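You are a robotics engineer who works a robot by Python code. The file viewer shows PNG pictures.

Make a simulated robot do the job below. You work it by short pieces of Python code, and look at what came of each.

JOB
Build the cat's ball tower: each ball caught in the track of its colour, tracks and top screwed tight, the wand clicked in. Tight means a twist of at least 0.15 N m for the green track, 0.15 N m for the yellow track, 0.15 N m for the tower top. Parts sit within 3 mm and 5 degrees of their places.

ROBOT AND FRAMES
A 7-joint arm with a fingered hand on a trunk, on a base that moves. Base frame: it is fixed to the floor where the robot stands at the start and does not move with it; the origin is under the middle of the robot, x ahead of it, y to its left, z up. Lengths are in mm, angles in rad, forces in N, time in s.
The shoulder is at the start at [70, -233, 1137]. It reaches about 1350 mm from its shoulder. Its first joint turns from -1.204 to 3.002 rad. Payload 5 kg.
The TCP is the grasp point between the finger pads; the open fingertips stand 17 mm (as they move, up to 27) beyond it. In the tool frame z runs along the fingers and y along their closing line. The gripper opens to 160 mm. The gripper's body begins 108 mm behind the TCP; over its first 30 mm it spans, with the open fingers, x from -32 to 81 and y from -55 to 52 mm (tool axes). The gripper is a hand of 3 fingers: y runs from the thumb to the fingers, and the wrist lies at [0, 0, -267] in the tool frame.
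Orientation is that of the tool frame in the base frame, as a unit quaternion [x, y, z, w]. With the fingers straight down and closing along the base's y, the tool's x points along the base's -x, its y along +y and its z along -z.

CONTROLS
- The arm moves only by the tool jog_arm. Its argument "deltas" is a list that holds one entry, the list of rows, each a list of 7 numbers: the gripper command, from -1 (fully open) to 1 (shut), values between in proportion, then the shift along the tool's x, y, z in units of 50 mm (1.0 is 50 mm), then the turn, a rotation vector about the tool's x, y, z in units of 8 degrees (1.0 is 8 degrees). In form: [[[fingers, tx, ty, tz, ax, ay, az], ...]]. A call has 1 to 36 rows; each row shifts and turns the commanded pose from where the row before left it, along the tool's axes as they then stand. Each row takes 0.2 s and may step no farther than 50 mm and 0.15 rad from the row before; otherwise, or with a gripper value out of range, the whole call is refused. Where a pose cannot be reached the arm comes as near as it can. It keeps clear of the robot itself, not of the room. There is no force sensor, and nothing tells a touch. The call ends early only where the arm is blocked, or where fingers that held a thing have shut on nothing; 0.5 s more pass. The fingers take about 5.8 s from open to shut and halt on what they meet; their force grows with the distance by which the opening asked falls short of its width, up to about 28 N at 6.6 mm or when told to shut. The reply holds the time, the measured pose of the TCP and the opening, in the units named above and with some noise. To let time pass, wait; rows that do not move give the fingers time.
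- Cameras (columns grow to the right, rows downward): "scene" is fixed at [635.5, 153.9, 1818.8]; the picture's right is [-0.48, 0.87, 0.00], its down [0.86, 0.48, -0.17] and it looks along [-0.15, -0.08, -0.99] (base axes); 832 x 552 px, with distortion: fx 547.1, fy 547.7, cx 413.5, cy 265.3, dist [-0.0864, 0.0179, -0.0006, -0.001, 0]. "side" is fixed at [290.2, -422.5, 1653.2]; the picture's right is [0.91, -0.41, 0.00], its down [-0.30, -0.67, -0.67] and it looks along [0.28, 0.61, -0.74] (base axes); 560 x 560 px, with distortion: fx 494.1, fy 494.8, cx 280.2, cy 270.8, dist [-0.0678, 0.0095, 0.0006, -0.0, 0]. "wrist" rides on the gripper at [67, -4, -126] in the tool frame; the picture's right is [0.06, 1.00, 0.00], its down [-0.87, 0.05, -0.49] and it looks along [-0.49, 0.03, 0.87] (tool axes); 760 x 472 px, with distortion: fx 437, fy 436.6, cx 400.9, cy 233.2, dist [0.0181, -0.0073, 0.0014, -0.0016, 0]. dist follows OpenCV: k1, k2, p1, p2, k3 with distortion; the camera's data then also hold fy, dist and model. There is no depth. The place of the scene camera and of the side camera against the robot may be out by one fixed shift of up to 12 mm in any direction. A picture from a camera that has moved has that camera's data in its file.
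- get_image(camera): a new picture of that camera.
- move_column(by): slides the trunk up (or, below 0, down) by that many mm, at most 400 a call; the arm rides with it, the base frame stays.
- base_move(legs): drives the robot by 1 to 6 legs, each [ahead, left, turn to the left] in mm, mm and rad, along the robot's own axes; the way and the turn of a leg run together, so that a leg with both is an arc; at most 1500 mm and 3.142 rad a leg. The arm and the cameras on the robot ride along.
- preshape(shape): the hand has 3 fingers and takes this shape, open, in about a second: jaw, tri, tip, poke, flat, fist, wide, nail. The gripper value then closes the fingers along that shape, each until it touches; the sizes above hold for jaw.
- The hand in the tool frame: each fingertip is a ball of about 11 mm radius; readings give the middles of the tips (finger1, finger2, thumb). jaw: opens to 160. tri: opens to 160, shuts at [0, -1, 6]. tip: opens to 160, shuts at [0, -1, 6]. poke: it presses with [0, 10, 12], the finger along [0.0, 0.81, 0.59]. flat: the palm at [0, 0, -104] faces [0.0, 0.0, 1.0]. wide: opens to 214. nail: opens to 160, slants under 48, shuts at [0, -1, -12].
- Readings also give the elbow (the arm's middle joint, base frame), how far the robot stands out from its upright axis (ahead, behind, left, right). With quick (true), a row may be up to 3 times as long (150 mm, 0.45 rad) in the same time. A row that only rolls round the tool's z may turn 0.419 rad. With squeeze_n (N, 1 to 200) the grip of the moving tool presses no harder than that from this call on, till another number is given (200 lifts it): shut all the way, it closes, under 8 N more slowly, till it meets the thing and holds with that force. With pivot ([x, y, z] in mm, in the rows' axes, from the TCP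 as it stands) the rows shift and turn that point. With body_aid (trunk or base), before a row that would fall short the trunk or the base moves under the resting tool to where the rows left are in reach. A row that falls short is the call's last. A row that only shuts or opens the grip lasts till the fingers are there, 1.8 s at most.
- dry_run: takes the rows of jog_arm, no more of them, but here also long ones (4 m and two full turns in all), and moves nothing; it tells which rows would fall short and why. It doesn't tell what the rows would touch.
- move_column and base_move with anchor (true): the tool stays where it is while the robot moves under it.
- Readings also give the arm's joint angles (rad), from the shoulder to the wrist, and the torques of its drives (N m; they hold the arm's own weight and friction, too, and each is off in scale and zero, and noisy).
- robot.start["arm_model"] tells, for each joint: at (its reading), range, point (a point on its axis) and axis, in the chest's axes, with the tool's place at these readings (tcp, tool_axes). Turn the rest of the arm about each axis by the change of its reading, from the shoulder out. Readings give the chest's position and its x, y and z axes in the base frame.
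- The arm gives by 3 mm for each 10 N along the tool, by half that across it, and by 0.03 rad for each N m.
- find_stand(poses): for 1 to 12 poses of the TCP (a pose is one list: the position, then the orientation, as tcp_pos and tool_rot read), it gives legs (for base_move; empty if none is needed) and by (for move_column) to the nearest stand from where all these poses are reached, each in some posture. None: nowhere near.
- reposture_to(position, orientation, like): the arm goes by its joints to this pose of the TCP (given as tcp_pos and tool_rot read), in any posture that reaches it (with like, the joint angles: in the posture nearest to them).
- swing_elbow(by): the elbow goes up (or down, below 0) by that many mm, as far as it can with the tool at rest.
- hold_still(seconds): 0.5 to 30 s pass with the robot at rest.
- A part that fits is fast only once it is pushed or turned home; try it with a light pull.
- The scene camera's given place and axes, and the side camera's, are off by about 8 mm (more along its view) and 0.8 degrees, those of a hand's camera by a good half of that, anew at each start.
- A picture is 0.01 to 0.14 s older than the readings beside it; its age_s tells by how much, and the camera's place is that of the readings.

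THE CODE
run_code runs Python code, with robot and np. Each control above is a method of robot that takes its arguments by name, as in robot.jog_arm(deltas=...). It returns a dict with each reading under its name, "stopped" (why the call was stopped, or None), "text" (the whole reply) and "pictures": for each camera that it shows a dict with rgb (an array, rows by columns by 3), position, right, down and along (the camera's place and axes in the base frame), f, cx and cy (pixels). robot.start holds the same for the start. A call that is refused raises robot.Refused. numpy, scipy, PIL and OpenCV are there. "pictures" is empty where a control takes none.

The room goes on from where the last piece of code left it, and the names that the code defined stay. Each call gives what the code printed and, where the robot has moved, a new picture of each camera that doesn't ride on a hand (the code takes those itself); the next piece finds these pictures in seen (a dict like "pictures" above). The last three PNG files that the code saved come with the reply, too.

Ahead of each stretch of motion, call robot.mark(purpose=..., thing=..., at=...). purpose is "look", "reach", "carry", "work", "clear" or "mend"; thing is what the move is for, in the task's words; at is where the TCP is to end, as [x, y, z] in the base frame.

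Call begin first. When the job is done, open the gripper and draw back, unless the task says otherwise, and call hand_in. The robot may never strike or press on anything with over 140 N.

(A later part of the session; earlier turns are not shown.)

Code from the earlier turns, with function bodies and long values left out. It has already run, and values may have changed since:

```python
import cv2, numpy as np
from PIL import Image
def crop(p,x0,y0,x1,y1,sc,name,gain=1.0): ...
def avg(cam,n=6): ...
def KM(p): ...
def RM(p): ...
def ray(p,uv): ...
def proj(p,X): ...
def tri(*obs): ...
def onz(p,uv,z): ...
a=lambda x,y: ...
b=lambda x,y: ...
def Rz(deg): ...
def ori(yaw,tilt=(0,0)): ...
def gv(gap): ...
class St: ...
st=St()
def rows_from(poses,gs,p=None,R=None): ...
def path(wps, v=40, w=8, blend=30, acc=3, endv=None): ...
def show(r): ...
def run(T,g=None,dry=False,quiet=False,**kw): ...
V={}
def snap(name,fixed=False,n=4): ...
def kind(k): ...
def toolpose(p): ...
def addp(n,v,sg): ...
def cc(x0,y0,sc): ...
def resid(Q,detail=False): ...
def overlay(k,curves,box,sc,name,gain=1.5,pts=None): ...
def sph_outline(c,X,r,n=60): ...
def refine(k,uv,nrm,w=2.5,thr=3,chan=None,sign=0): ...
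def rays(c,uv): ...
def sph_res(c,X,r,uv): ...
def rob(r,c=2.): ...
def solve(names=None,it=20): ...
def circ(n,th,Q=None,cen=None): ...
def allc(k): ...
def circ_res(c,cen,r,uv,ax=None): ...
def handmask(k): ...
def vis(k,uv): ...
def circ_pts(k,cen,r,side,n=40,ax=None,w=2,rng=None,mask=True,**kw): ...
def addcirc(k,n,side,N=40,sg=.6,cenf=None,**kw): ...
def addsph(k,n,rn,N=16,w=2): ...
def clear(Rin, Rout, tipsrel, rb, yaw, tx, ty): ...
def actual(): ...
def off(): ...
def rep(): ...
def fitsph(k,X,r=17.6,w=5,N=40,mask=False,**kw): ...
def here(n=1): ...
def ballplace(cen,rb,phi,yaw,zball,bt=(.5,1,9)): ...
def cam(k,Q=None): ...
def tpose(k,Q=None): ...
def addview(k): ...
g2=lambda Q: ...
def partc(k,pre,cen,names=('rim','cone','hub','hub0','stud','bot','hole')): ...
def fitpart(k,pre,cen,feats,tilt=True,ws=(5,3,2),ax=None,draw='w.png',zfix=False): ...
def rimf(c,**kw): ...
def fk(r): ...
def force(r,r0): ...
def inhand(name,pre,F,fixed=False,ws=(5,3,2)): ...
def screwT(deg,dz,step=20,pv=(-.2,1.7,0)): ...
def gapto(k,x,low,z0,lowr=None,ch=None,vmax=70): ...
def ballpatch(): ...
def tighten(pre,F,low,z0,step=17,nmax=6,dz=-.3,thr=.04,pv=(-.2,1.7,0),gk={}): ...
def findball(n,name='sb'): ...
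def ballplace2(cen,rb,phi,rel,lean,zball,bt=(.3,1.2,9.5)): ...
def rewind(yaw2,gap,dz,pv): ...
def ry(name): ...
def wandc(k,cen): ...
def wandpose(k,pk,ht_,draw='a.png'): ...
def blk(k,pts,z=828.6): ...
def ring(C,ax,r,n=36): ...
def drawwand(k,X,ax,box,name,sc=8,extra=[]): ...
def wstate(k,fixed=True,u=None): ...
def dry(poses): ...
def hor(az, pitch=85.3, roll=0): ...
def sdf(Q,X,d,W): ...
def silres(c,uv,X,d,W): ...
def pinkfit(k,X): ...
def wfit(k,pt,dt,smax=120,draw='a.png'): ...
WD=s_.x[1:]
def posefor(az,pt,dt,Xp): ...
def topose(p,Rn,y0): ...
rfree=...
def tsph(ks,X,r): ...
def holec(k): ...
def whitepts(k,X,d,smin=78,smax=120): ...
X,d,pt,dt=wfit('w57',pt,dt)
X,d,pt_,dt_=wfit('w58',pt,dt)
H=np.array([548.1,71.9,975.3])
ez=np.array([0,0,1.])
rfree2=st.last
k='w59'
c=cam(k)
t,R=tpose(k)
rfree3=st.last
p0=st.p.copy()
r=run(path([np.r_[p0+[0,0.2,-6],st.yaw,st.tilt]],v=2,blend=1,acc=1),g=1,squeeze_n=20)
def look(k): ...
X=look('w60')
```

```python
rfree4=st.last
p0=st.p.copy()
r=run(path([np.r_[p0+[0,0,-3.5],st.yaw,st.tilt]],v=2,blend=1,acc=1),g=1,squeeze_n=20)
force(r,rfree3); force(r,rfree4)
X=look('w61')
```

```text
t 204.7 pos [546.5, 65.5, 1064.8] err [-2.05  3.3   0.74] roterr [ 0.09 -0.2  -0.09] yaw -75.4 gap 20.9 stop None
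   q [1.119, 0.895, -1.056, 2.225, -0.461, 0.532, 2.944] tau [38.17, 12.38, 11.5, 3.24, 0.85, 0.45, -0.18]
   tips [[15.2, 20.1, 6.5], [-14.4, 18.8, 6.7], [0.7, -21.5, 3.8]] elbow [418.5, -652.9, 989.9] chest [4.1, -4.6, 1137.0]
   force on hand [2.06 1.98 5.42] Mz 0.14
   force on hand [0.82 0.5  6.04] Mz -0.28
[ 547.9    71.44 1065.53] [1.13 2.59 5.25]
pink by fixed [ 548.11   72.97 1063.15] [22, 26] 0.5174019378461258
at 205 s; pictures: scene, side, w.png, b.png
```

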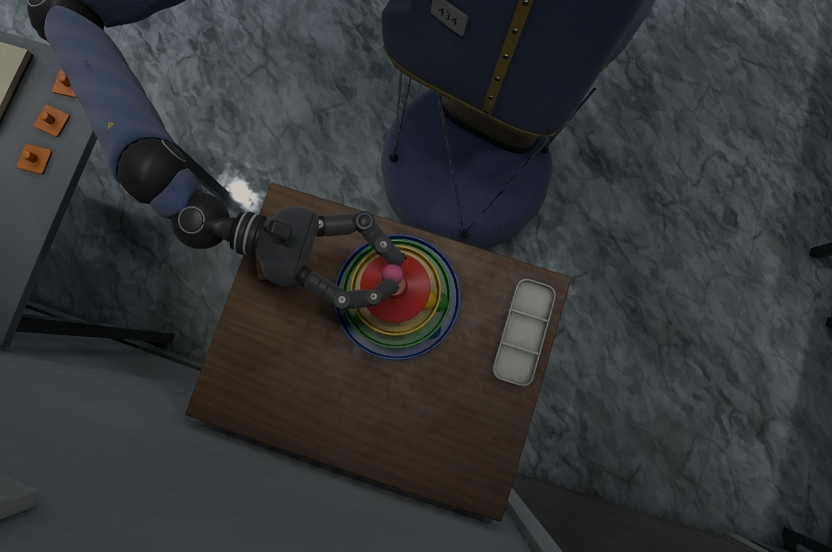

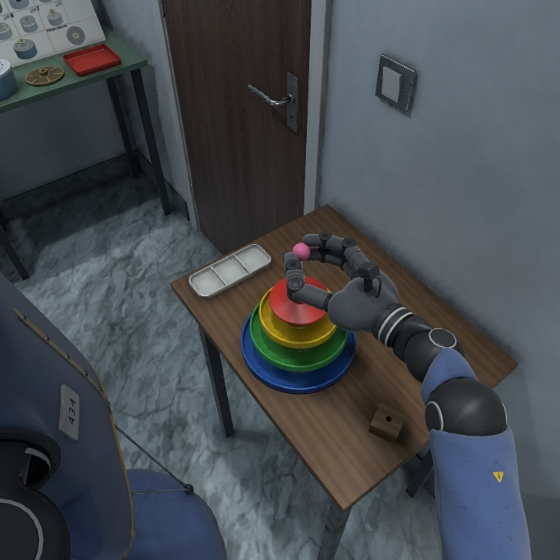

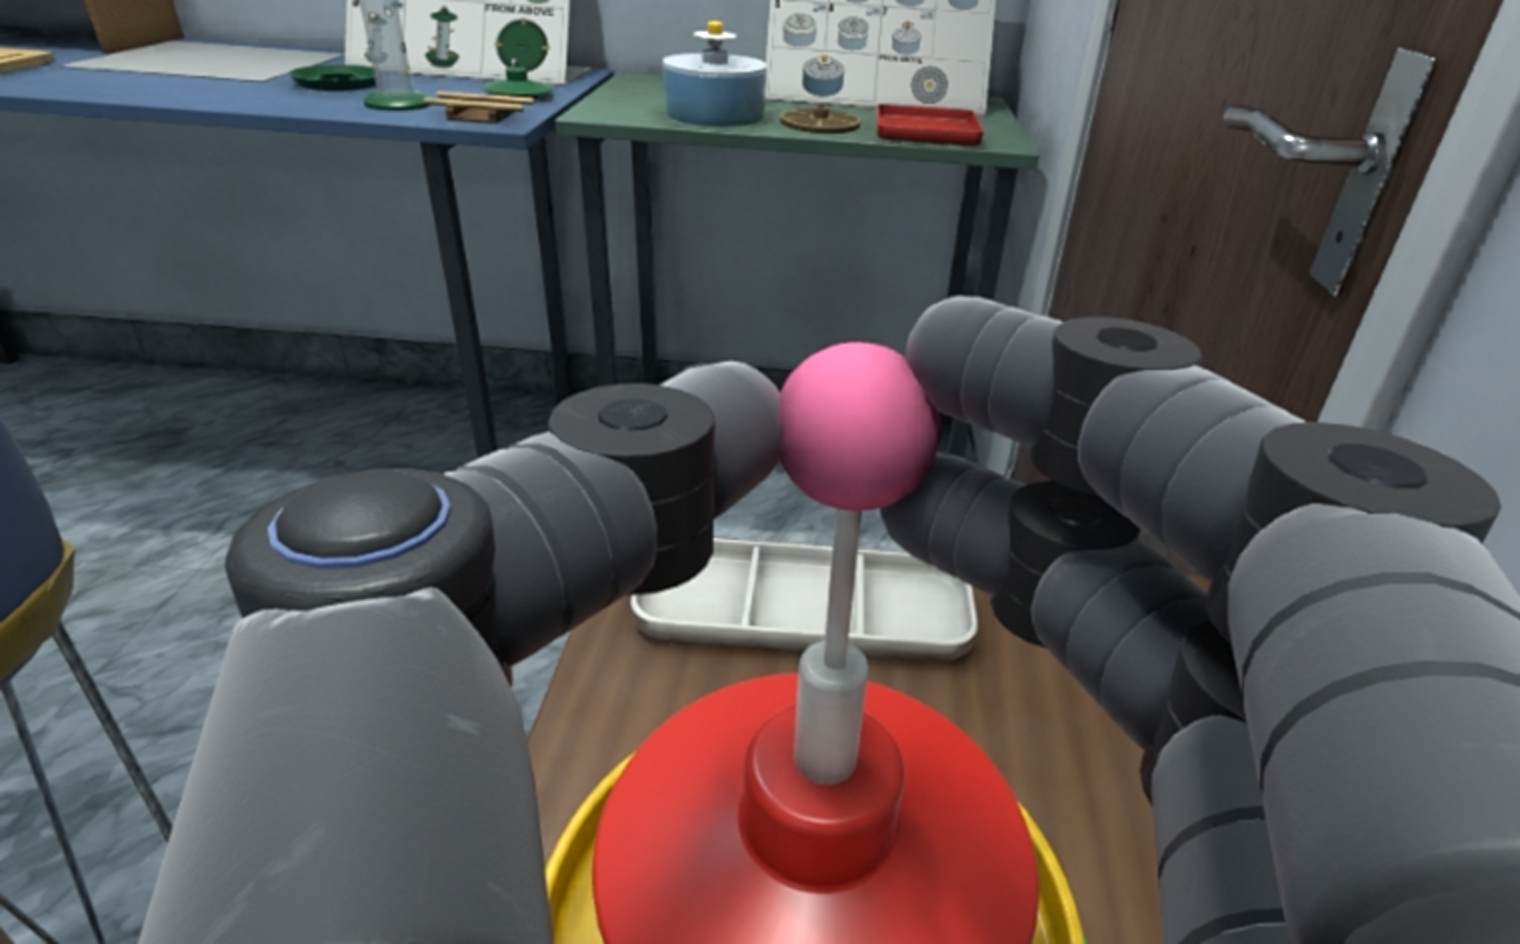

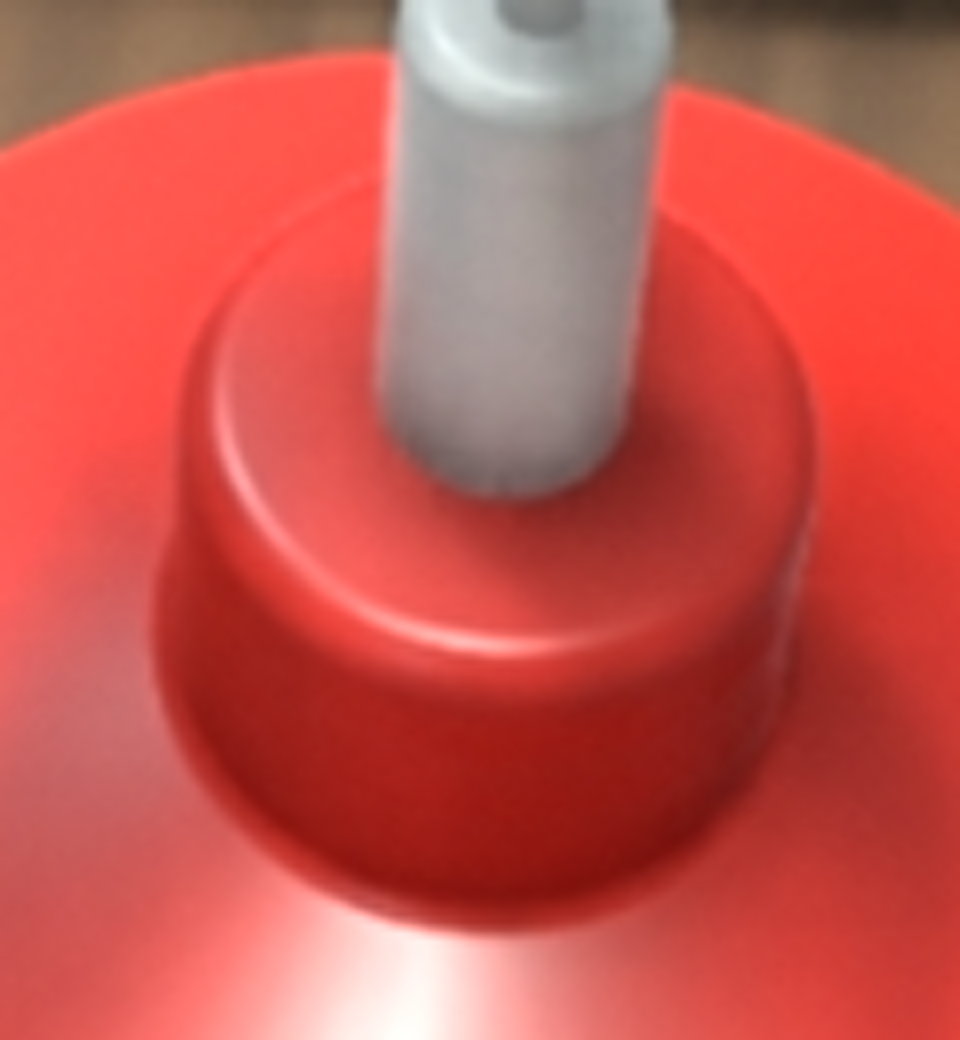

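```python
p0=st.p.copy()
r=run(path([np.r_[p0+[0,0,-3.0],st.yaw,st.tilt]],v=2,blend=1,acc=1),g=1,squeeze_n=20)
force(r,rfree3); force(r,rfree4)
X=look('w62')
```

```text
t 205.5 pos [546.1, 65.7, 1064.4] err [-2.45  3.5   3.34] roterr [ 0.27 -0.24 -0.27] yaw -75.4 gap 20.9 stop None
   q [1.115, 0.894, -1.056, 2.225, -0.457, 0.531, 2.941] tau [34.38, 13.3, 8.11, 3.12, -1.15, 0.19, -0.08]
   tips [[14.7, 21.3, 5.9], [-14.4, 18.8, 6.7], [0.7, -21.5, 3.8]] elbow [415.9, -649.8, 990.3] chest [3.6, -4.9, 1135.9]
   force on hand [ 4.65  3.72 11.44] Mz 0.92
   force on hand [ 3.35  2.19 12.06] Mz 0.47
[ 547.62   70.95 1065.96] [1.71 2.87 4.88]
pink by fixed [ 548.03   73.04 1063.21] [22, 26] 0.503201074554665
at 205 s; pictures: scene, side, w.png, b.png
```

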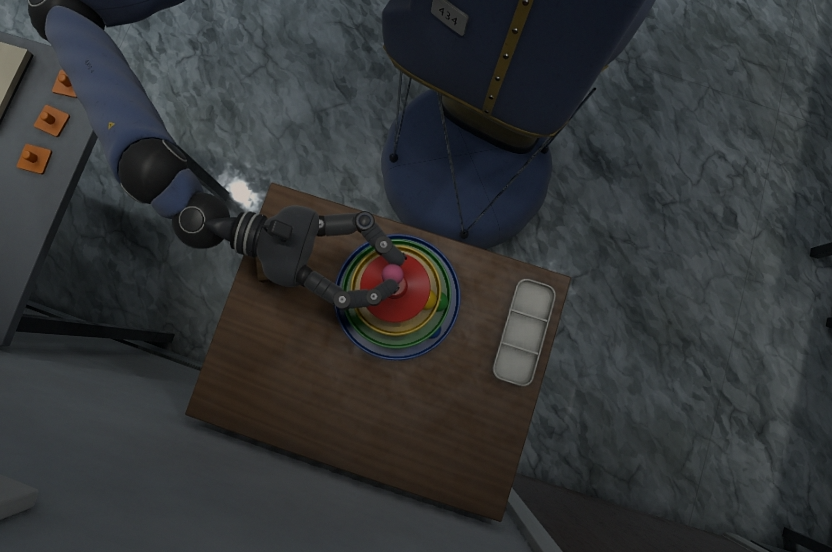

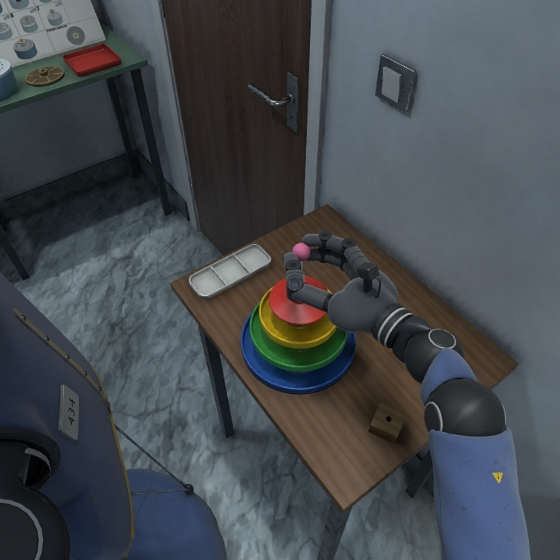

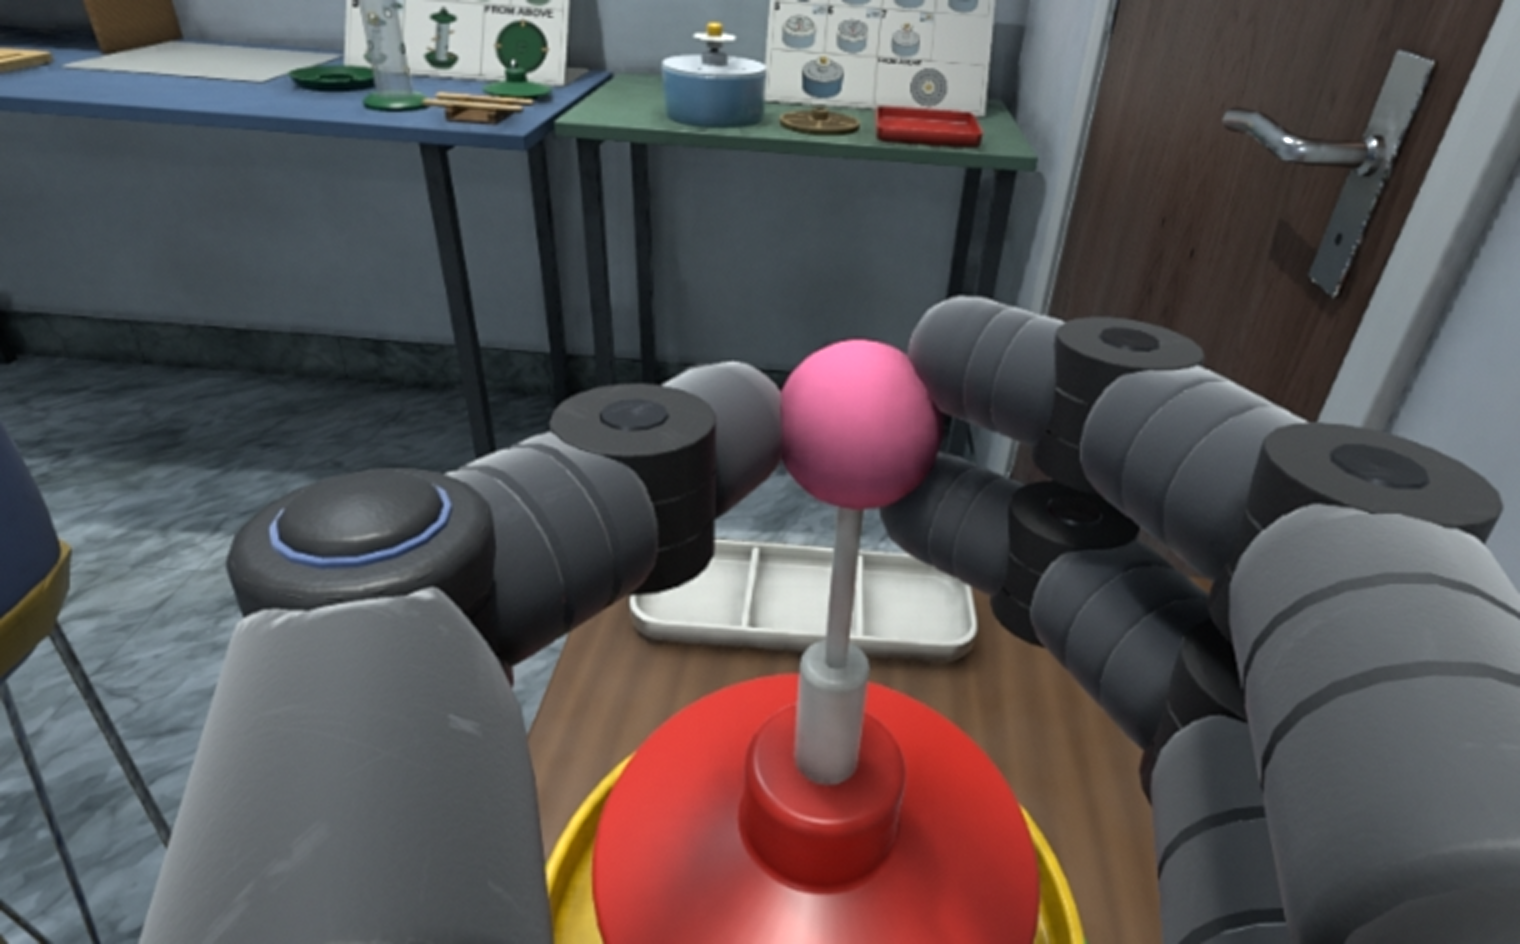

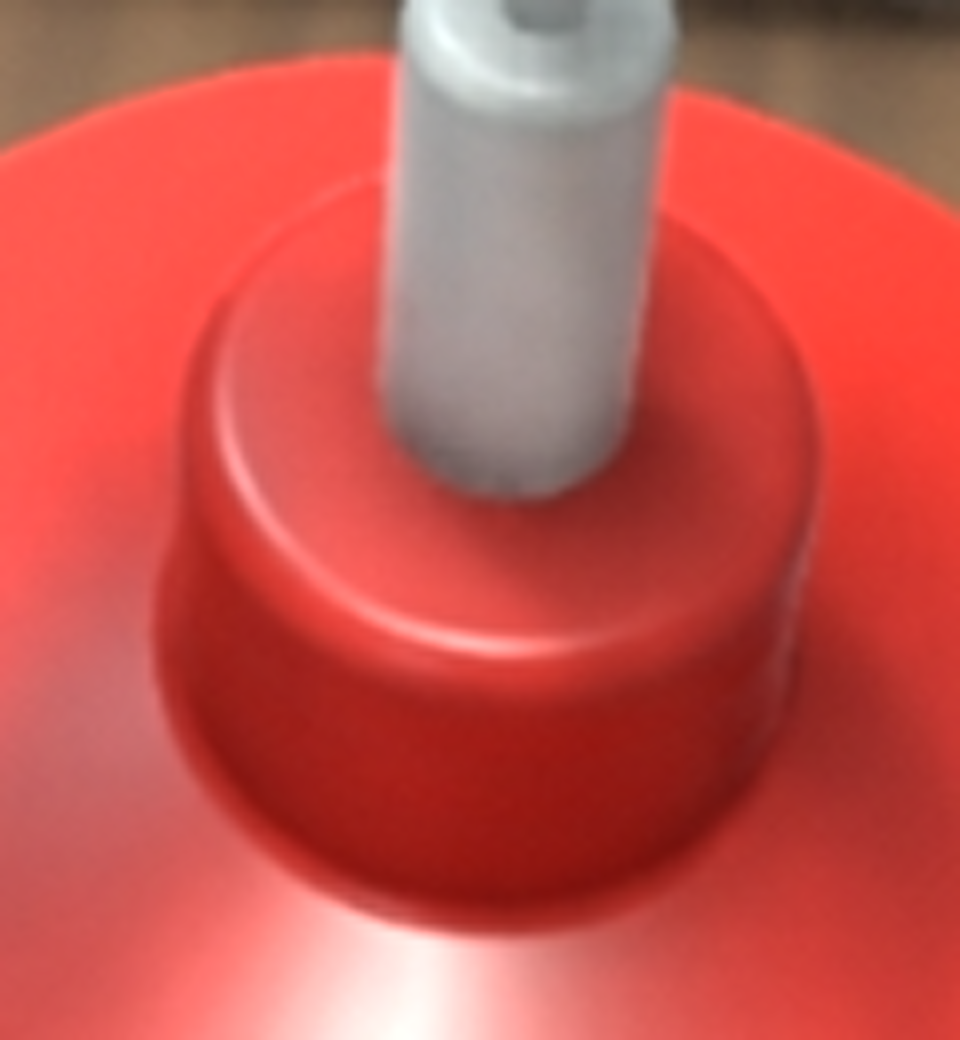

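```python
k='w62'; c=cam(k)
overlay(k,[proj(c,ring(H,ez,7.5)),proj(c,ring(H-[0,0,2],ez,19)),proj(c,ring(H,ez,17))],(365,345,460,450),10,'a.png',1.8)
a=[cv2.resize(np.clip(V[k]['rgb'][370:400,392:436].astype(np.float32)*2.2,0,255),None,fx=14,fy=14,interpolation=cv2.INTER_CUBIC) for k in('w59','w60','w61','w62')]
Image.fromarray(np.clip(np.vstack([np.hstack(a[:2]),np.hstack(a[2:])]),0,255).astype(np.uint8)).save('b.png')
```

```text
at 205 s; pictures: a.png, b.png
```

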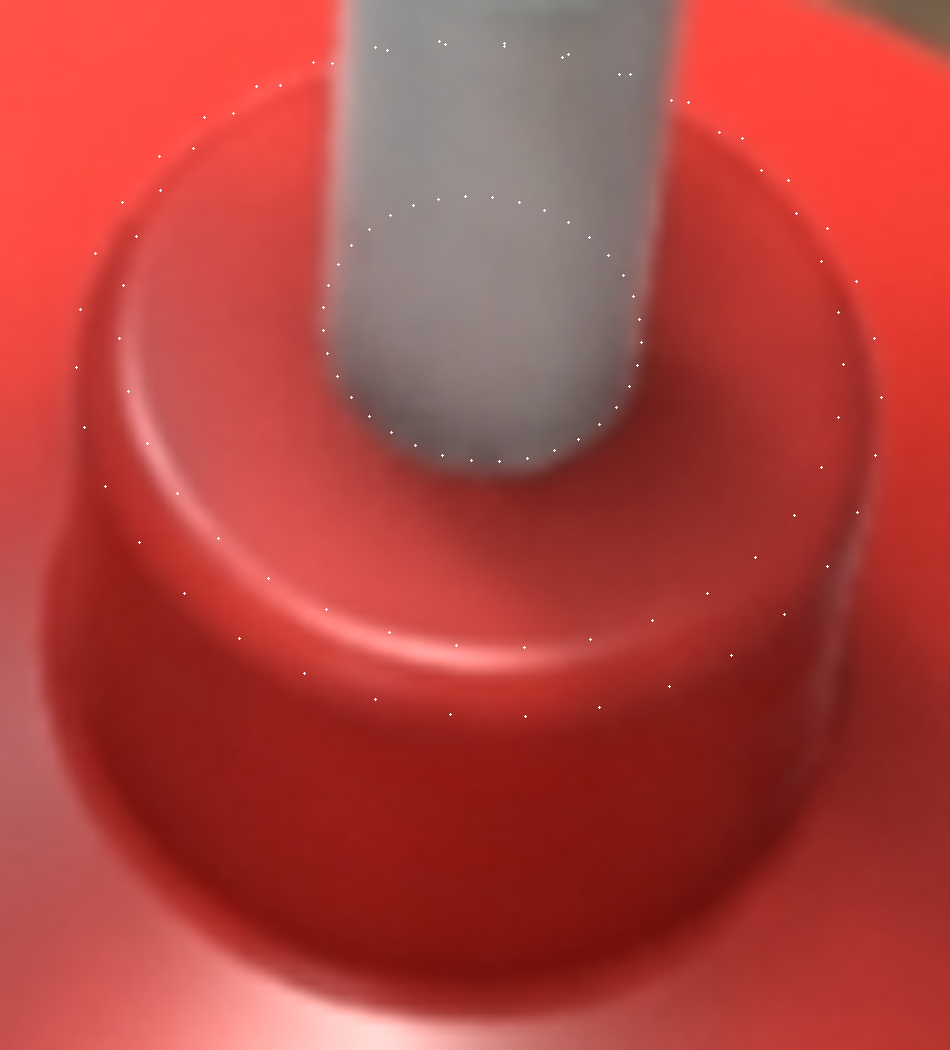

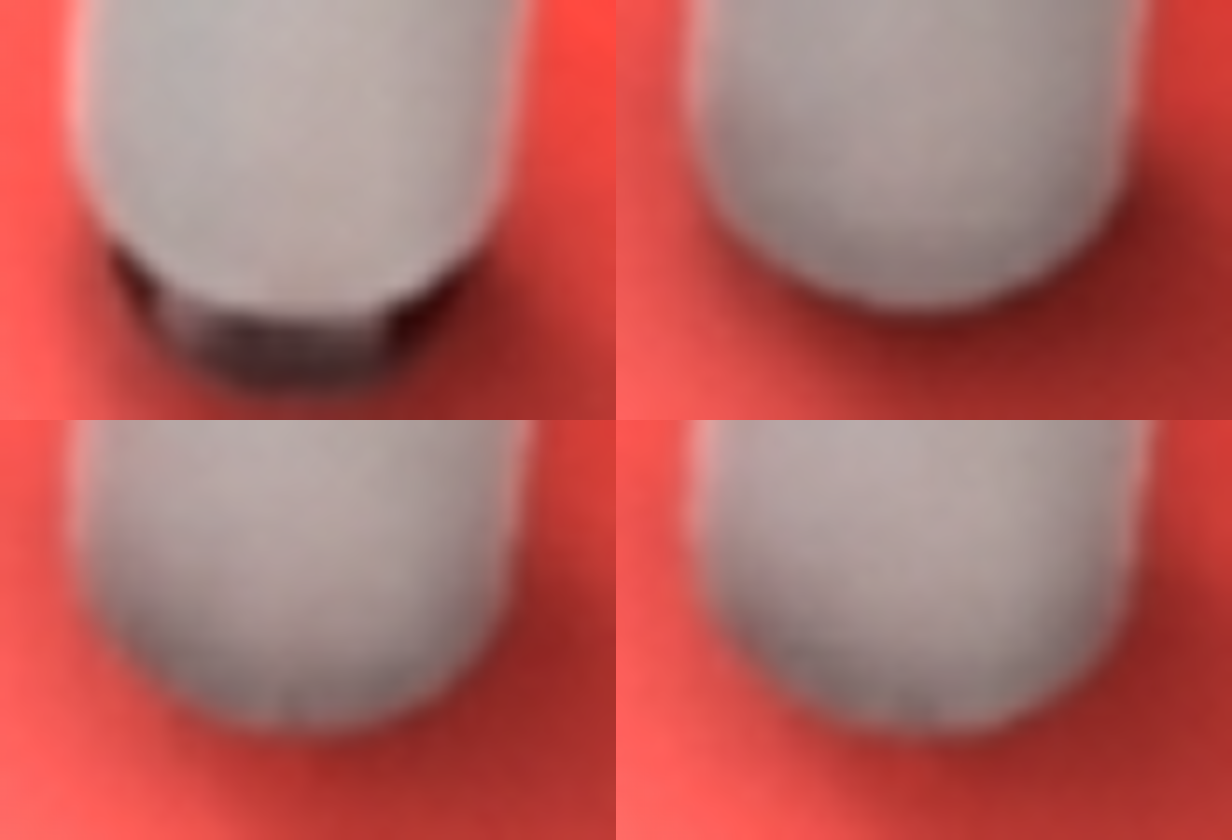

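```python
robot.mark(purpose='work',thing='wand',at=[546.3,65.6,1066])
p0=st.p.copy(); print(p0)
r=run(path([np.r_[p0[0],p0[1],1067.8,st.yaw,st.tilt]],v=3,blend=1,acc=1),g=1,squeeze_n=20)
force(r,rfree3); force(r,rfree4); force(r,rfree)
X=look('w63')
```

```text
[ 548.55   62.2  1061.06]
t 206.7 pos [544.9, 64.4, 1067.4] err [-3.65  2.2  -0.4 ] roterr [-0.03 -0.11 -0.23] yaw -75.4 gap 20.9 stop None
   q [1.121, 0.894, -1.052, 2.229, -0.464, 0.531, 2.951] tau [41.79, 10.69, 14.38, 2.3, 2.76, 0.17, -0.18]
   tips [[14.7, 21.3, 5.9], [-14.4, 18.8, 6.7], [0.7, -21.5, 3.8]] elbow [417.3, -651.1, 990.6] chest [4.0, -5.1, 1135.7]
   force on hand [-0.19 -0.63 -0.  ] Mz -0.02
   force on hand [-1.41 -2.09  0.61] Mz -0.44
   force on hand [-0.22 -3.04  0.43] Mz -0.43
[ 546.89   71.43 1067.95] [1.1  2.73 5.14]
pink by fixed [ 547.38   72.62 1065.48] [22, 26] 0.5614721877933906
at 207 s; pictures: scene, side, w.png, b.png
```

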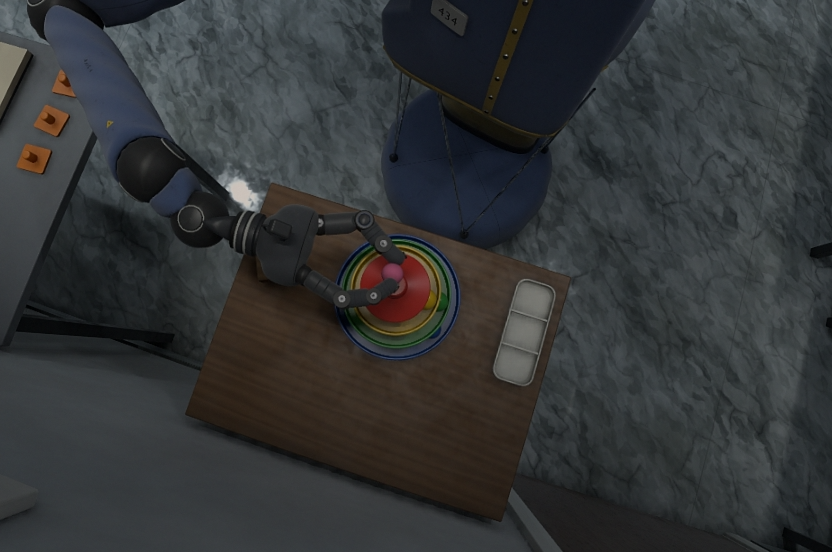

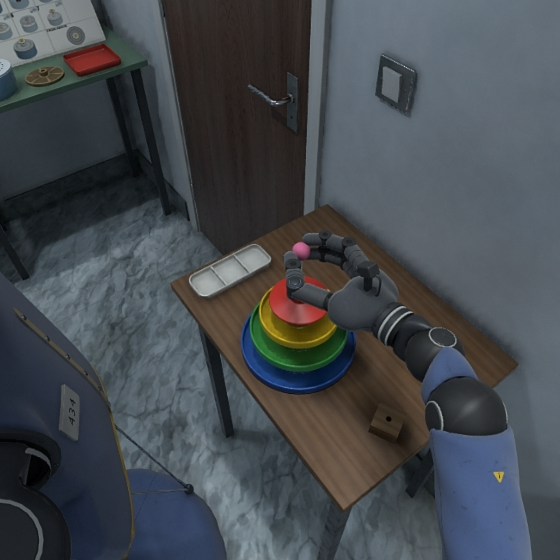

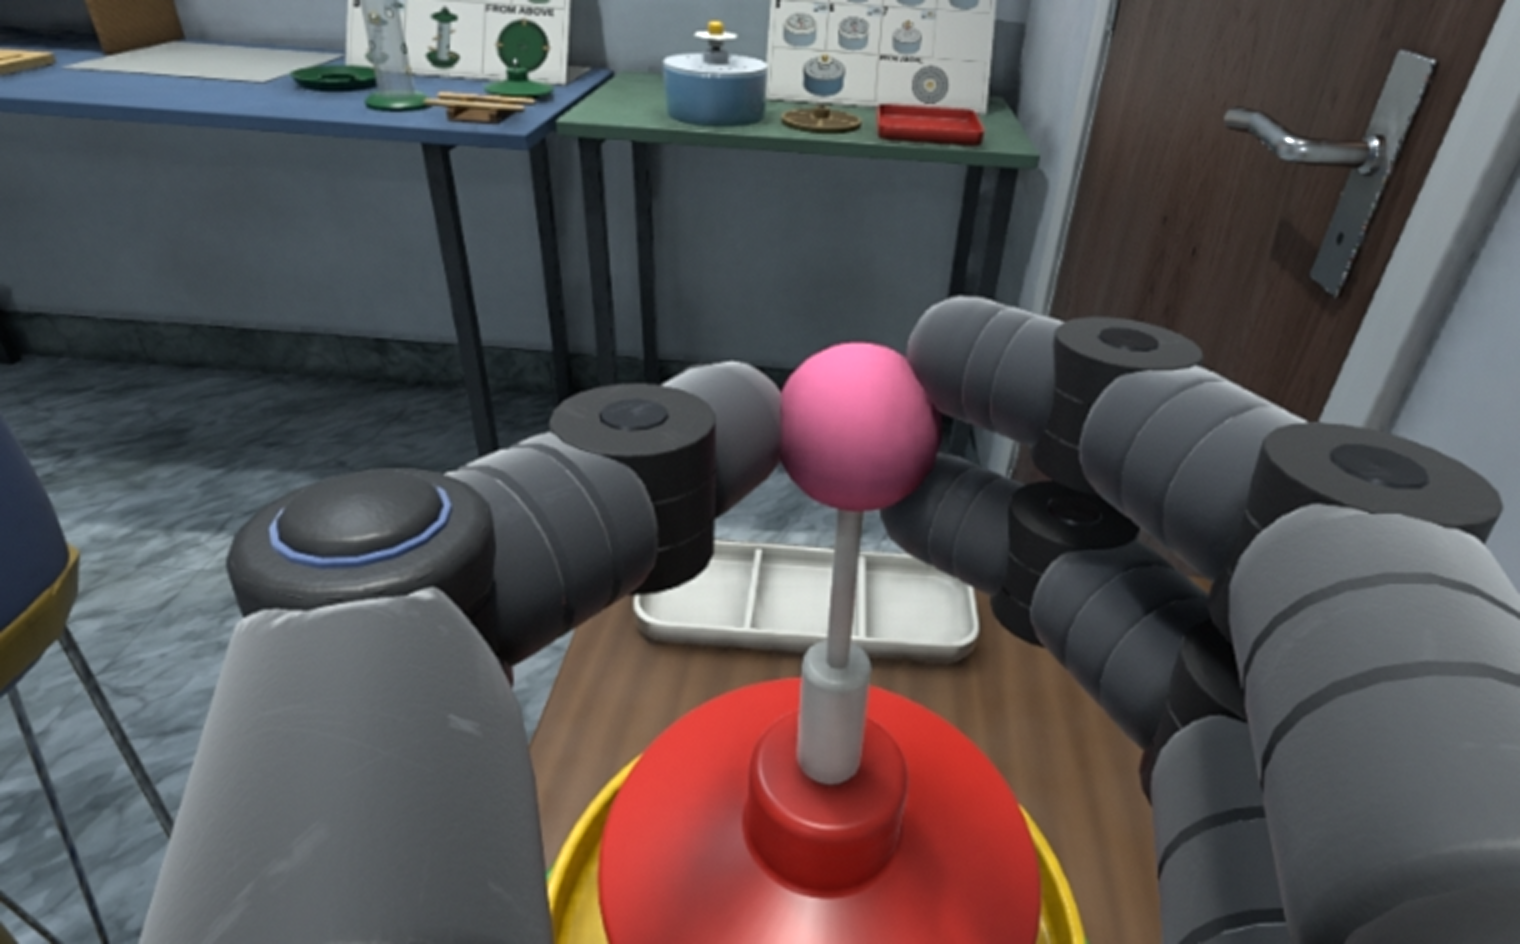

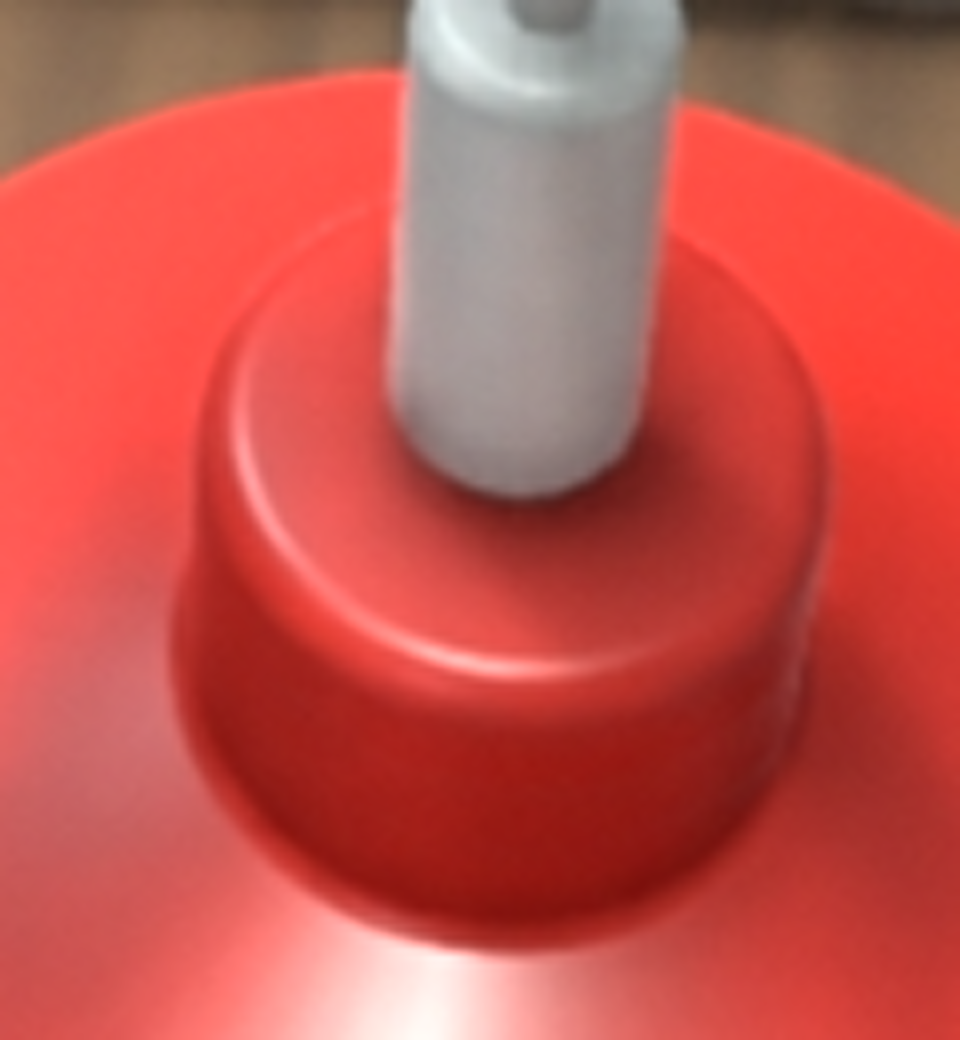

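```python
robot.mark(purpose='work',thing='wand',at=[546.3,65.6,1082])
r=run(path([np.r_[548.75,62.2,1082.5,st.yaw,st.tilt]],v=6,blend=1,acc=1),g=1,squeeze_n=24)
force(r,rfree2)
snap('w64',fixed=True); addview('w64')
k='w64'; c=cam(k)
X,d,pt_,dt_=wfit(k,pt,dt,draw=None)
tsph([k+'_scene',k+'_side'],X,14.9)
overlay(k,[proj(c,ring(H,ez,5.8)),proj(c,ring(H-[0,0,1.5],ez,4.3)),proj(c,ring(H-[0,0,2],ez,19)),proj(c,ring(X+d*(WD[2]-1),d,3.7))],(370,365,450,440),12,'a.png',1.8)
```

```text
t 208.0 pos [547.7, 65.8, 1081.6] err [-1.05  3.6  -0.9 ] roterr [-0.03 -0.11 -0.23] yaw -75.4 gap 20.6 stop None
   q [1.152, 0.895, -1.056, 2.229, -0.452, 0.534, 2.983] tau [41.39, 10.43, 14.67, 1.61, 2.71, 0.26, -0.09]
   tips [[14.7, 21.3, 5.9], [-14.4, 18.8, 6.7], [0.7, -21.5, 3.8]] elbow [419.1, -652.7, 1001.9] chest [5.3, -4.6, 1136.3]
   force on hand [1.16 0.76 0.49] Mz 0.36
w64 pink tool [1.12 2.56 5.25] dir tool deg [1.13 4.84] world deg [0.72 0.62] pink [ 548.03   72.06 1082.52] tip [549.36  73.19 977.43] rms 0.27 -0.07602139502997854
pink by fixed [ 547.94   73.15 1079.58] [22, 26] 0.5453778235062371
at 208 s; pictures: scene, side, w.png, a.png
```

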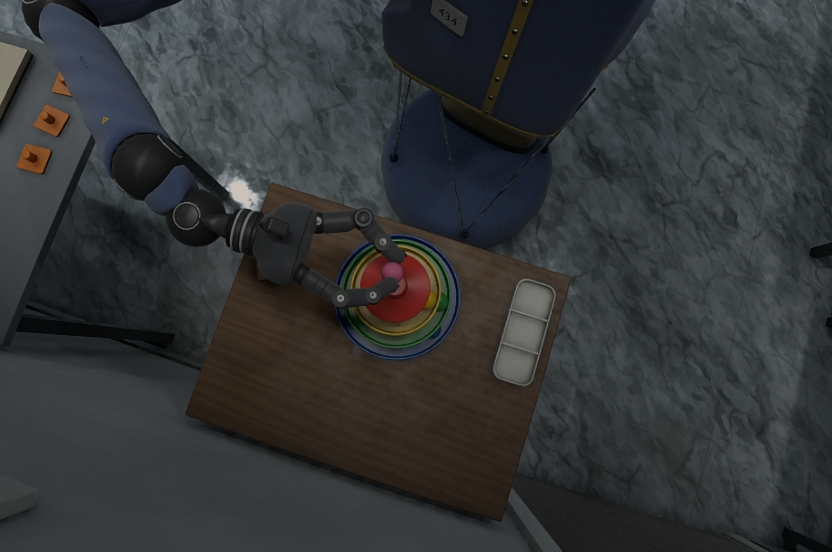

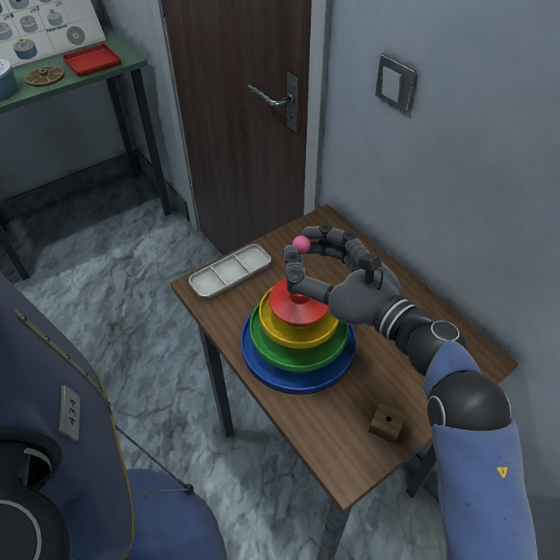

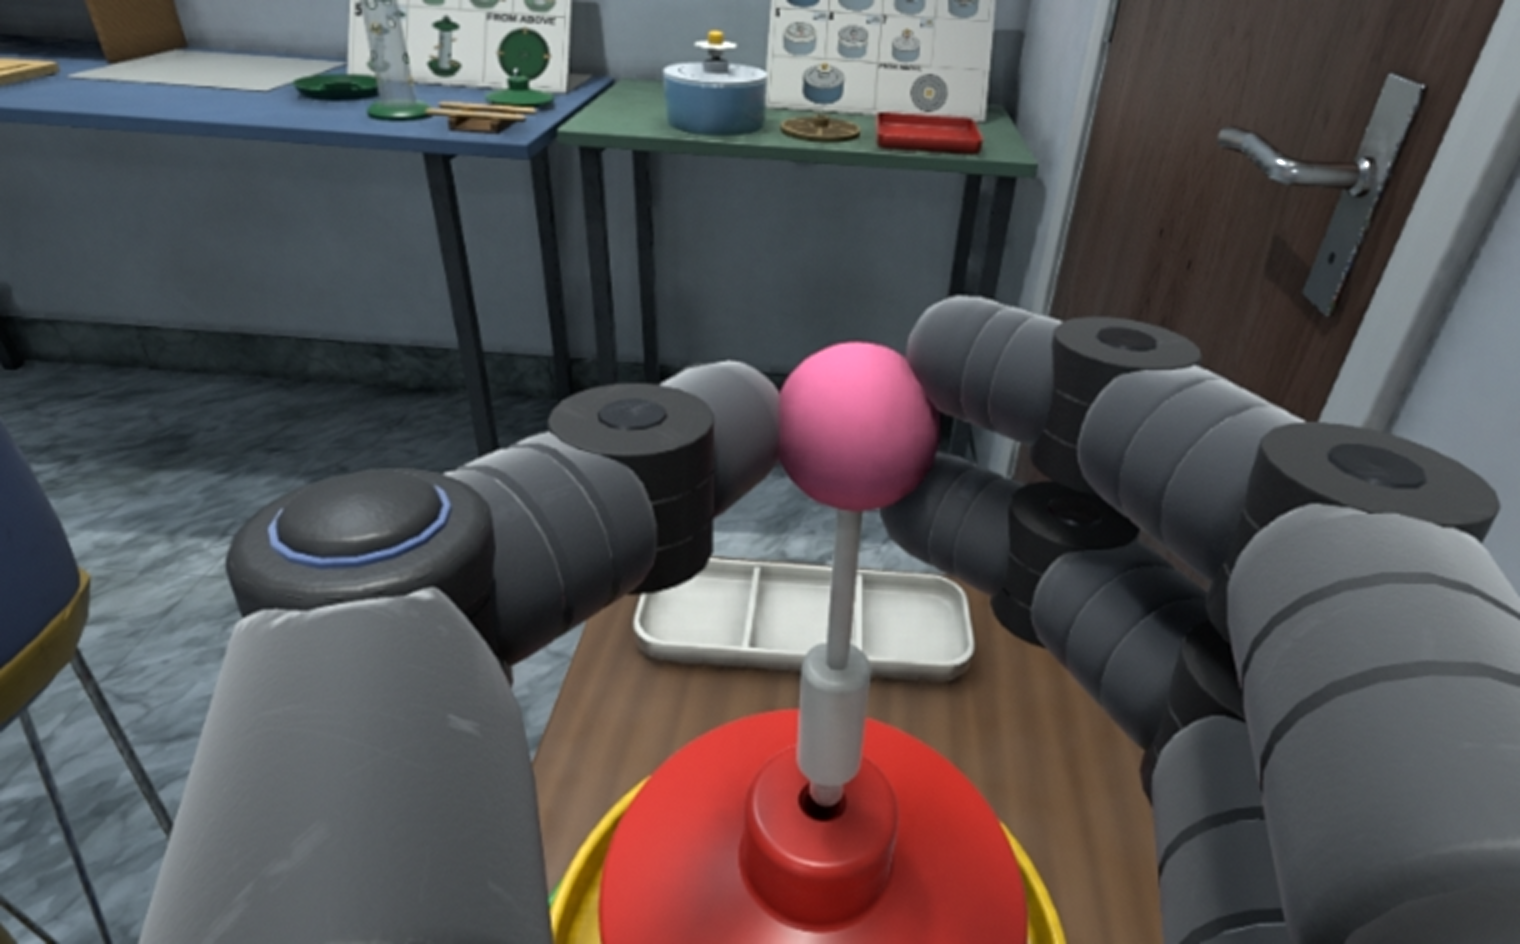

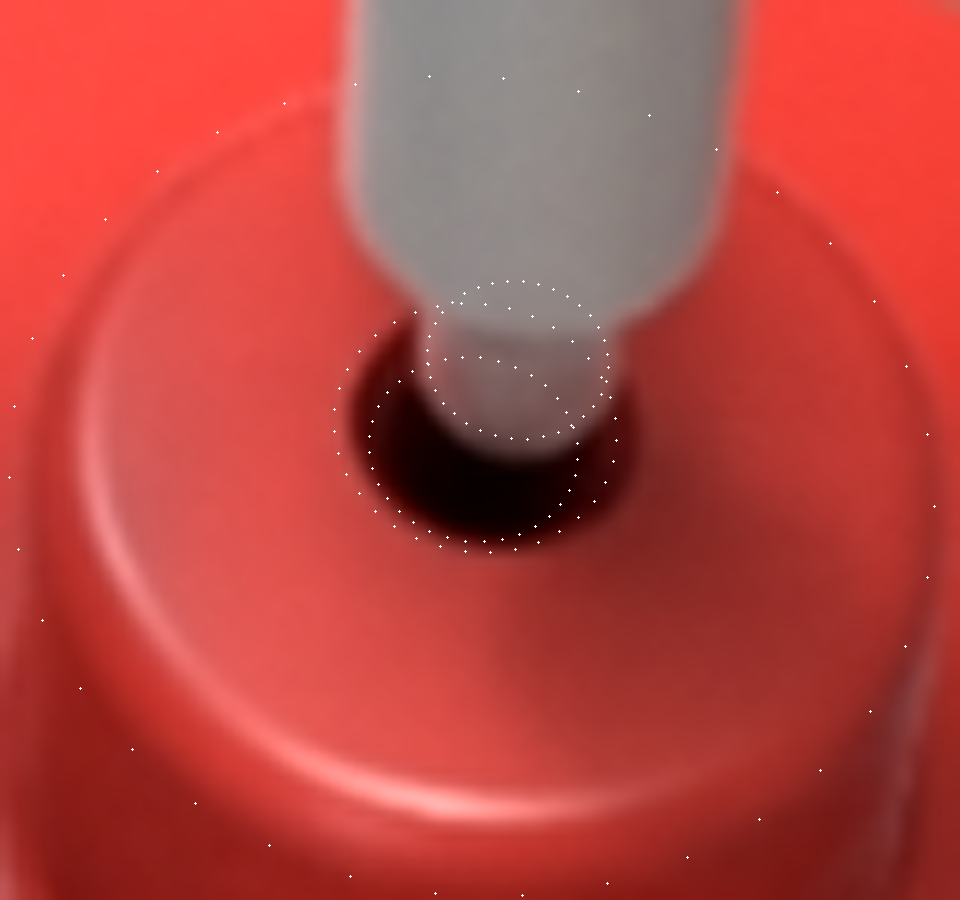

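```python
robot.mark(purpose='work',thing='wand',at=[546.3,65.6,1064])
r=run(path([np.r_[548.55,62.1,1080,st.yaw,st.tilt],np.r_[548.65,62.1,1068,st.yaw,st.tilt]],v=4,blend=1,acc=1),g=1,squeeze_n=26)
F=force(r,rfree3)
if abs(F[2])<4:
    r=run(path([np.r_[548.65,62.1,1056.5,st.yaw,st.tilt]],v=3,blend=1,acc=1),g=1,squeeze_n=26)
    force(r,rfree3); force(r,rfree4)
X=look('w65')
```

```text
t 209.3 pos [547.9, 65.3, 1066.9] err [-0.75  3.2  -1.1 ] roterr [ 0.13 -0.03 -0.16] yaw -75.4 gap 20.6 stop None
   q [1.131, 0.897, -1.065, 2.225, -0.454, 0.534, 2.955] tau [41.62, 11.11, 15.16, 1.95, 2.86, 0.22, -0.19]
   tips [[15.3, 19.5, 5.8], [-14.4, 18.8, 6.7], [0.7, -21.5, 3.8]] elbow [419.1, -654.4, 993.1] chest [5.2, -4.7, 1136.4]
   force on hand [-0.67  0.68 -0.48] Mz -0.10
t 210.5 pos [545.7, 64.8, 1064.3] err [-2.95  2.7   7.8 ] roterr [ 0.64 -0.42 -0.15] yaw -75.4 gap 20.4 stop None
   q [1.121, 0.895, -1.066, 2.224, -0.447, 0.534, 2.937] tau [27.92, 15.62, 1.71, 0.06, -4.6, -0.98, -0.11]
   tips [[15.0, 21.4, 6.2], [-15.5, 18.5, 6.4], [0.7, -21.5, 3.8]] elbow [415.4, -652.7, 989.0] chest [2.6, -5.1, 1136.2]
   force on hand [ 0.96  3.26 23.1 ] Mz 0.53
   force on hand [-0.38  1.69 23.71] Mz 0.07
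[ 547.07   70.66 1065.56] [2.46 2.74 4.87]
pink by fixed [ 548.     73.04 1063.22] [22, 27] 0.5615380483093727
at 211 s; pictures: scene, side, w.png, b.png
```

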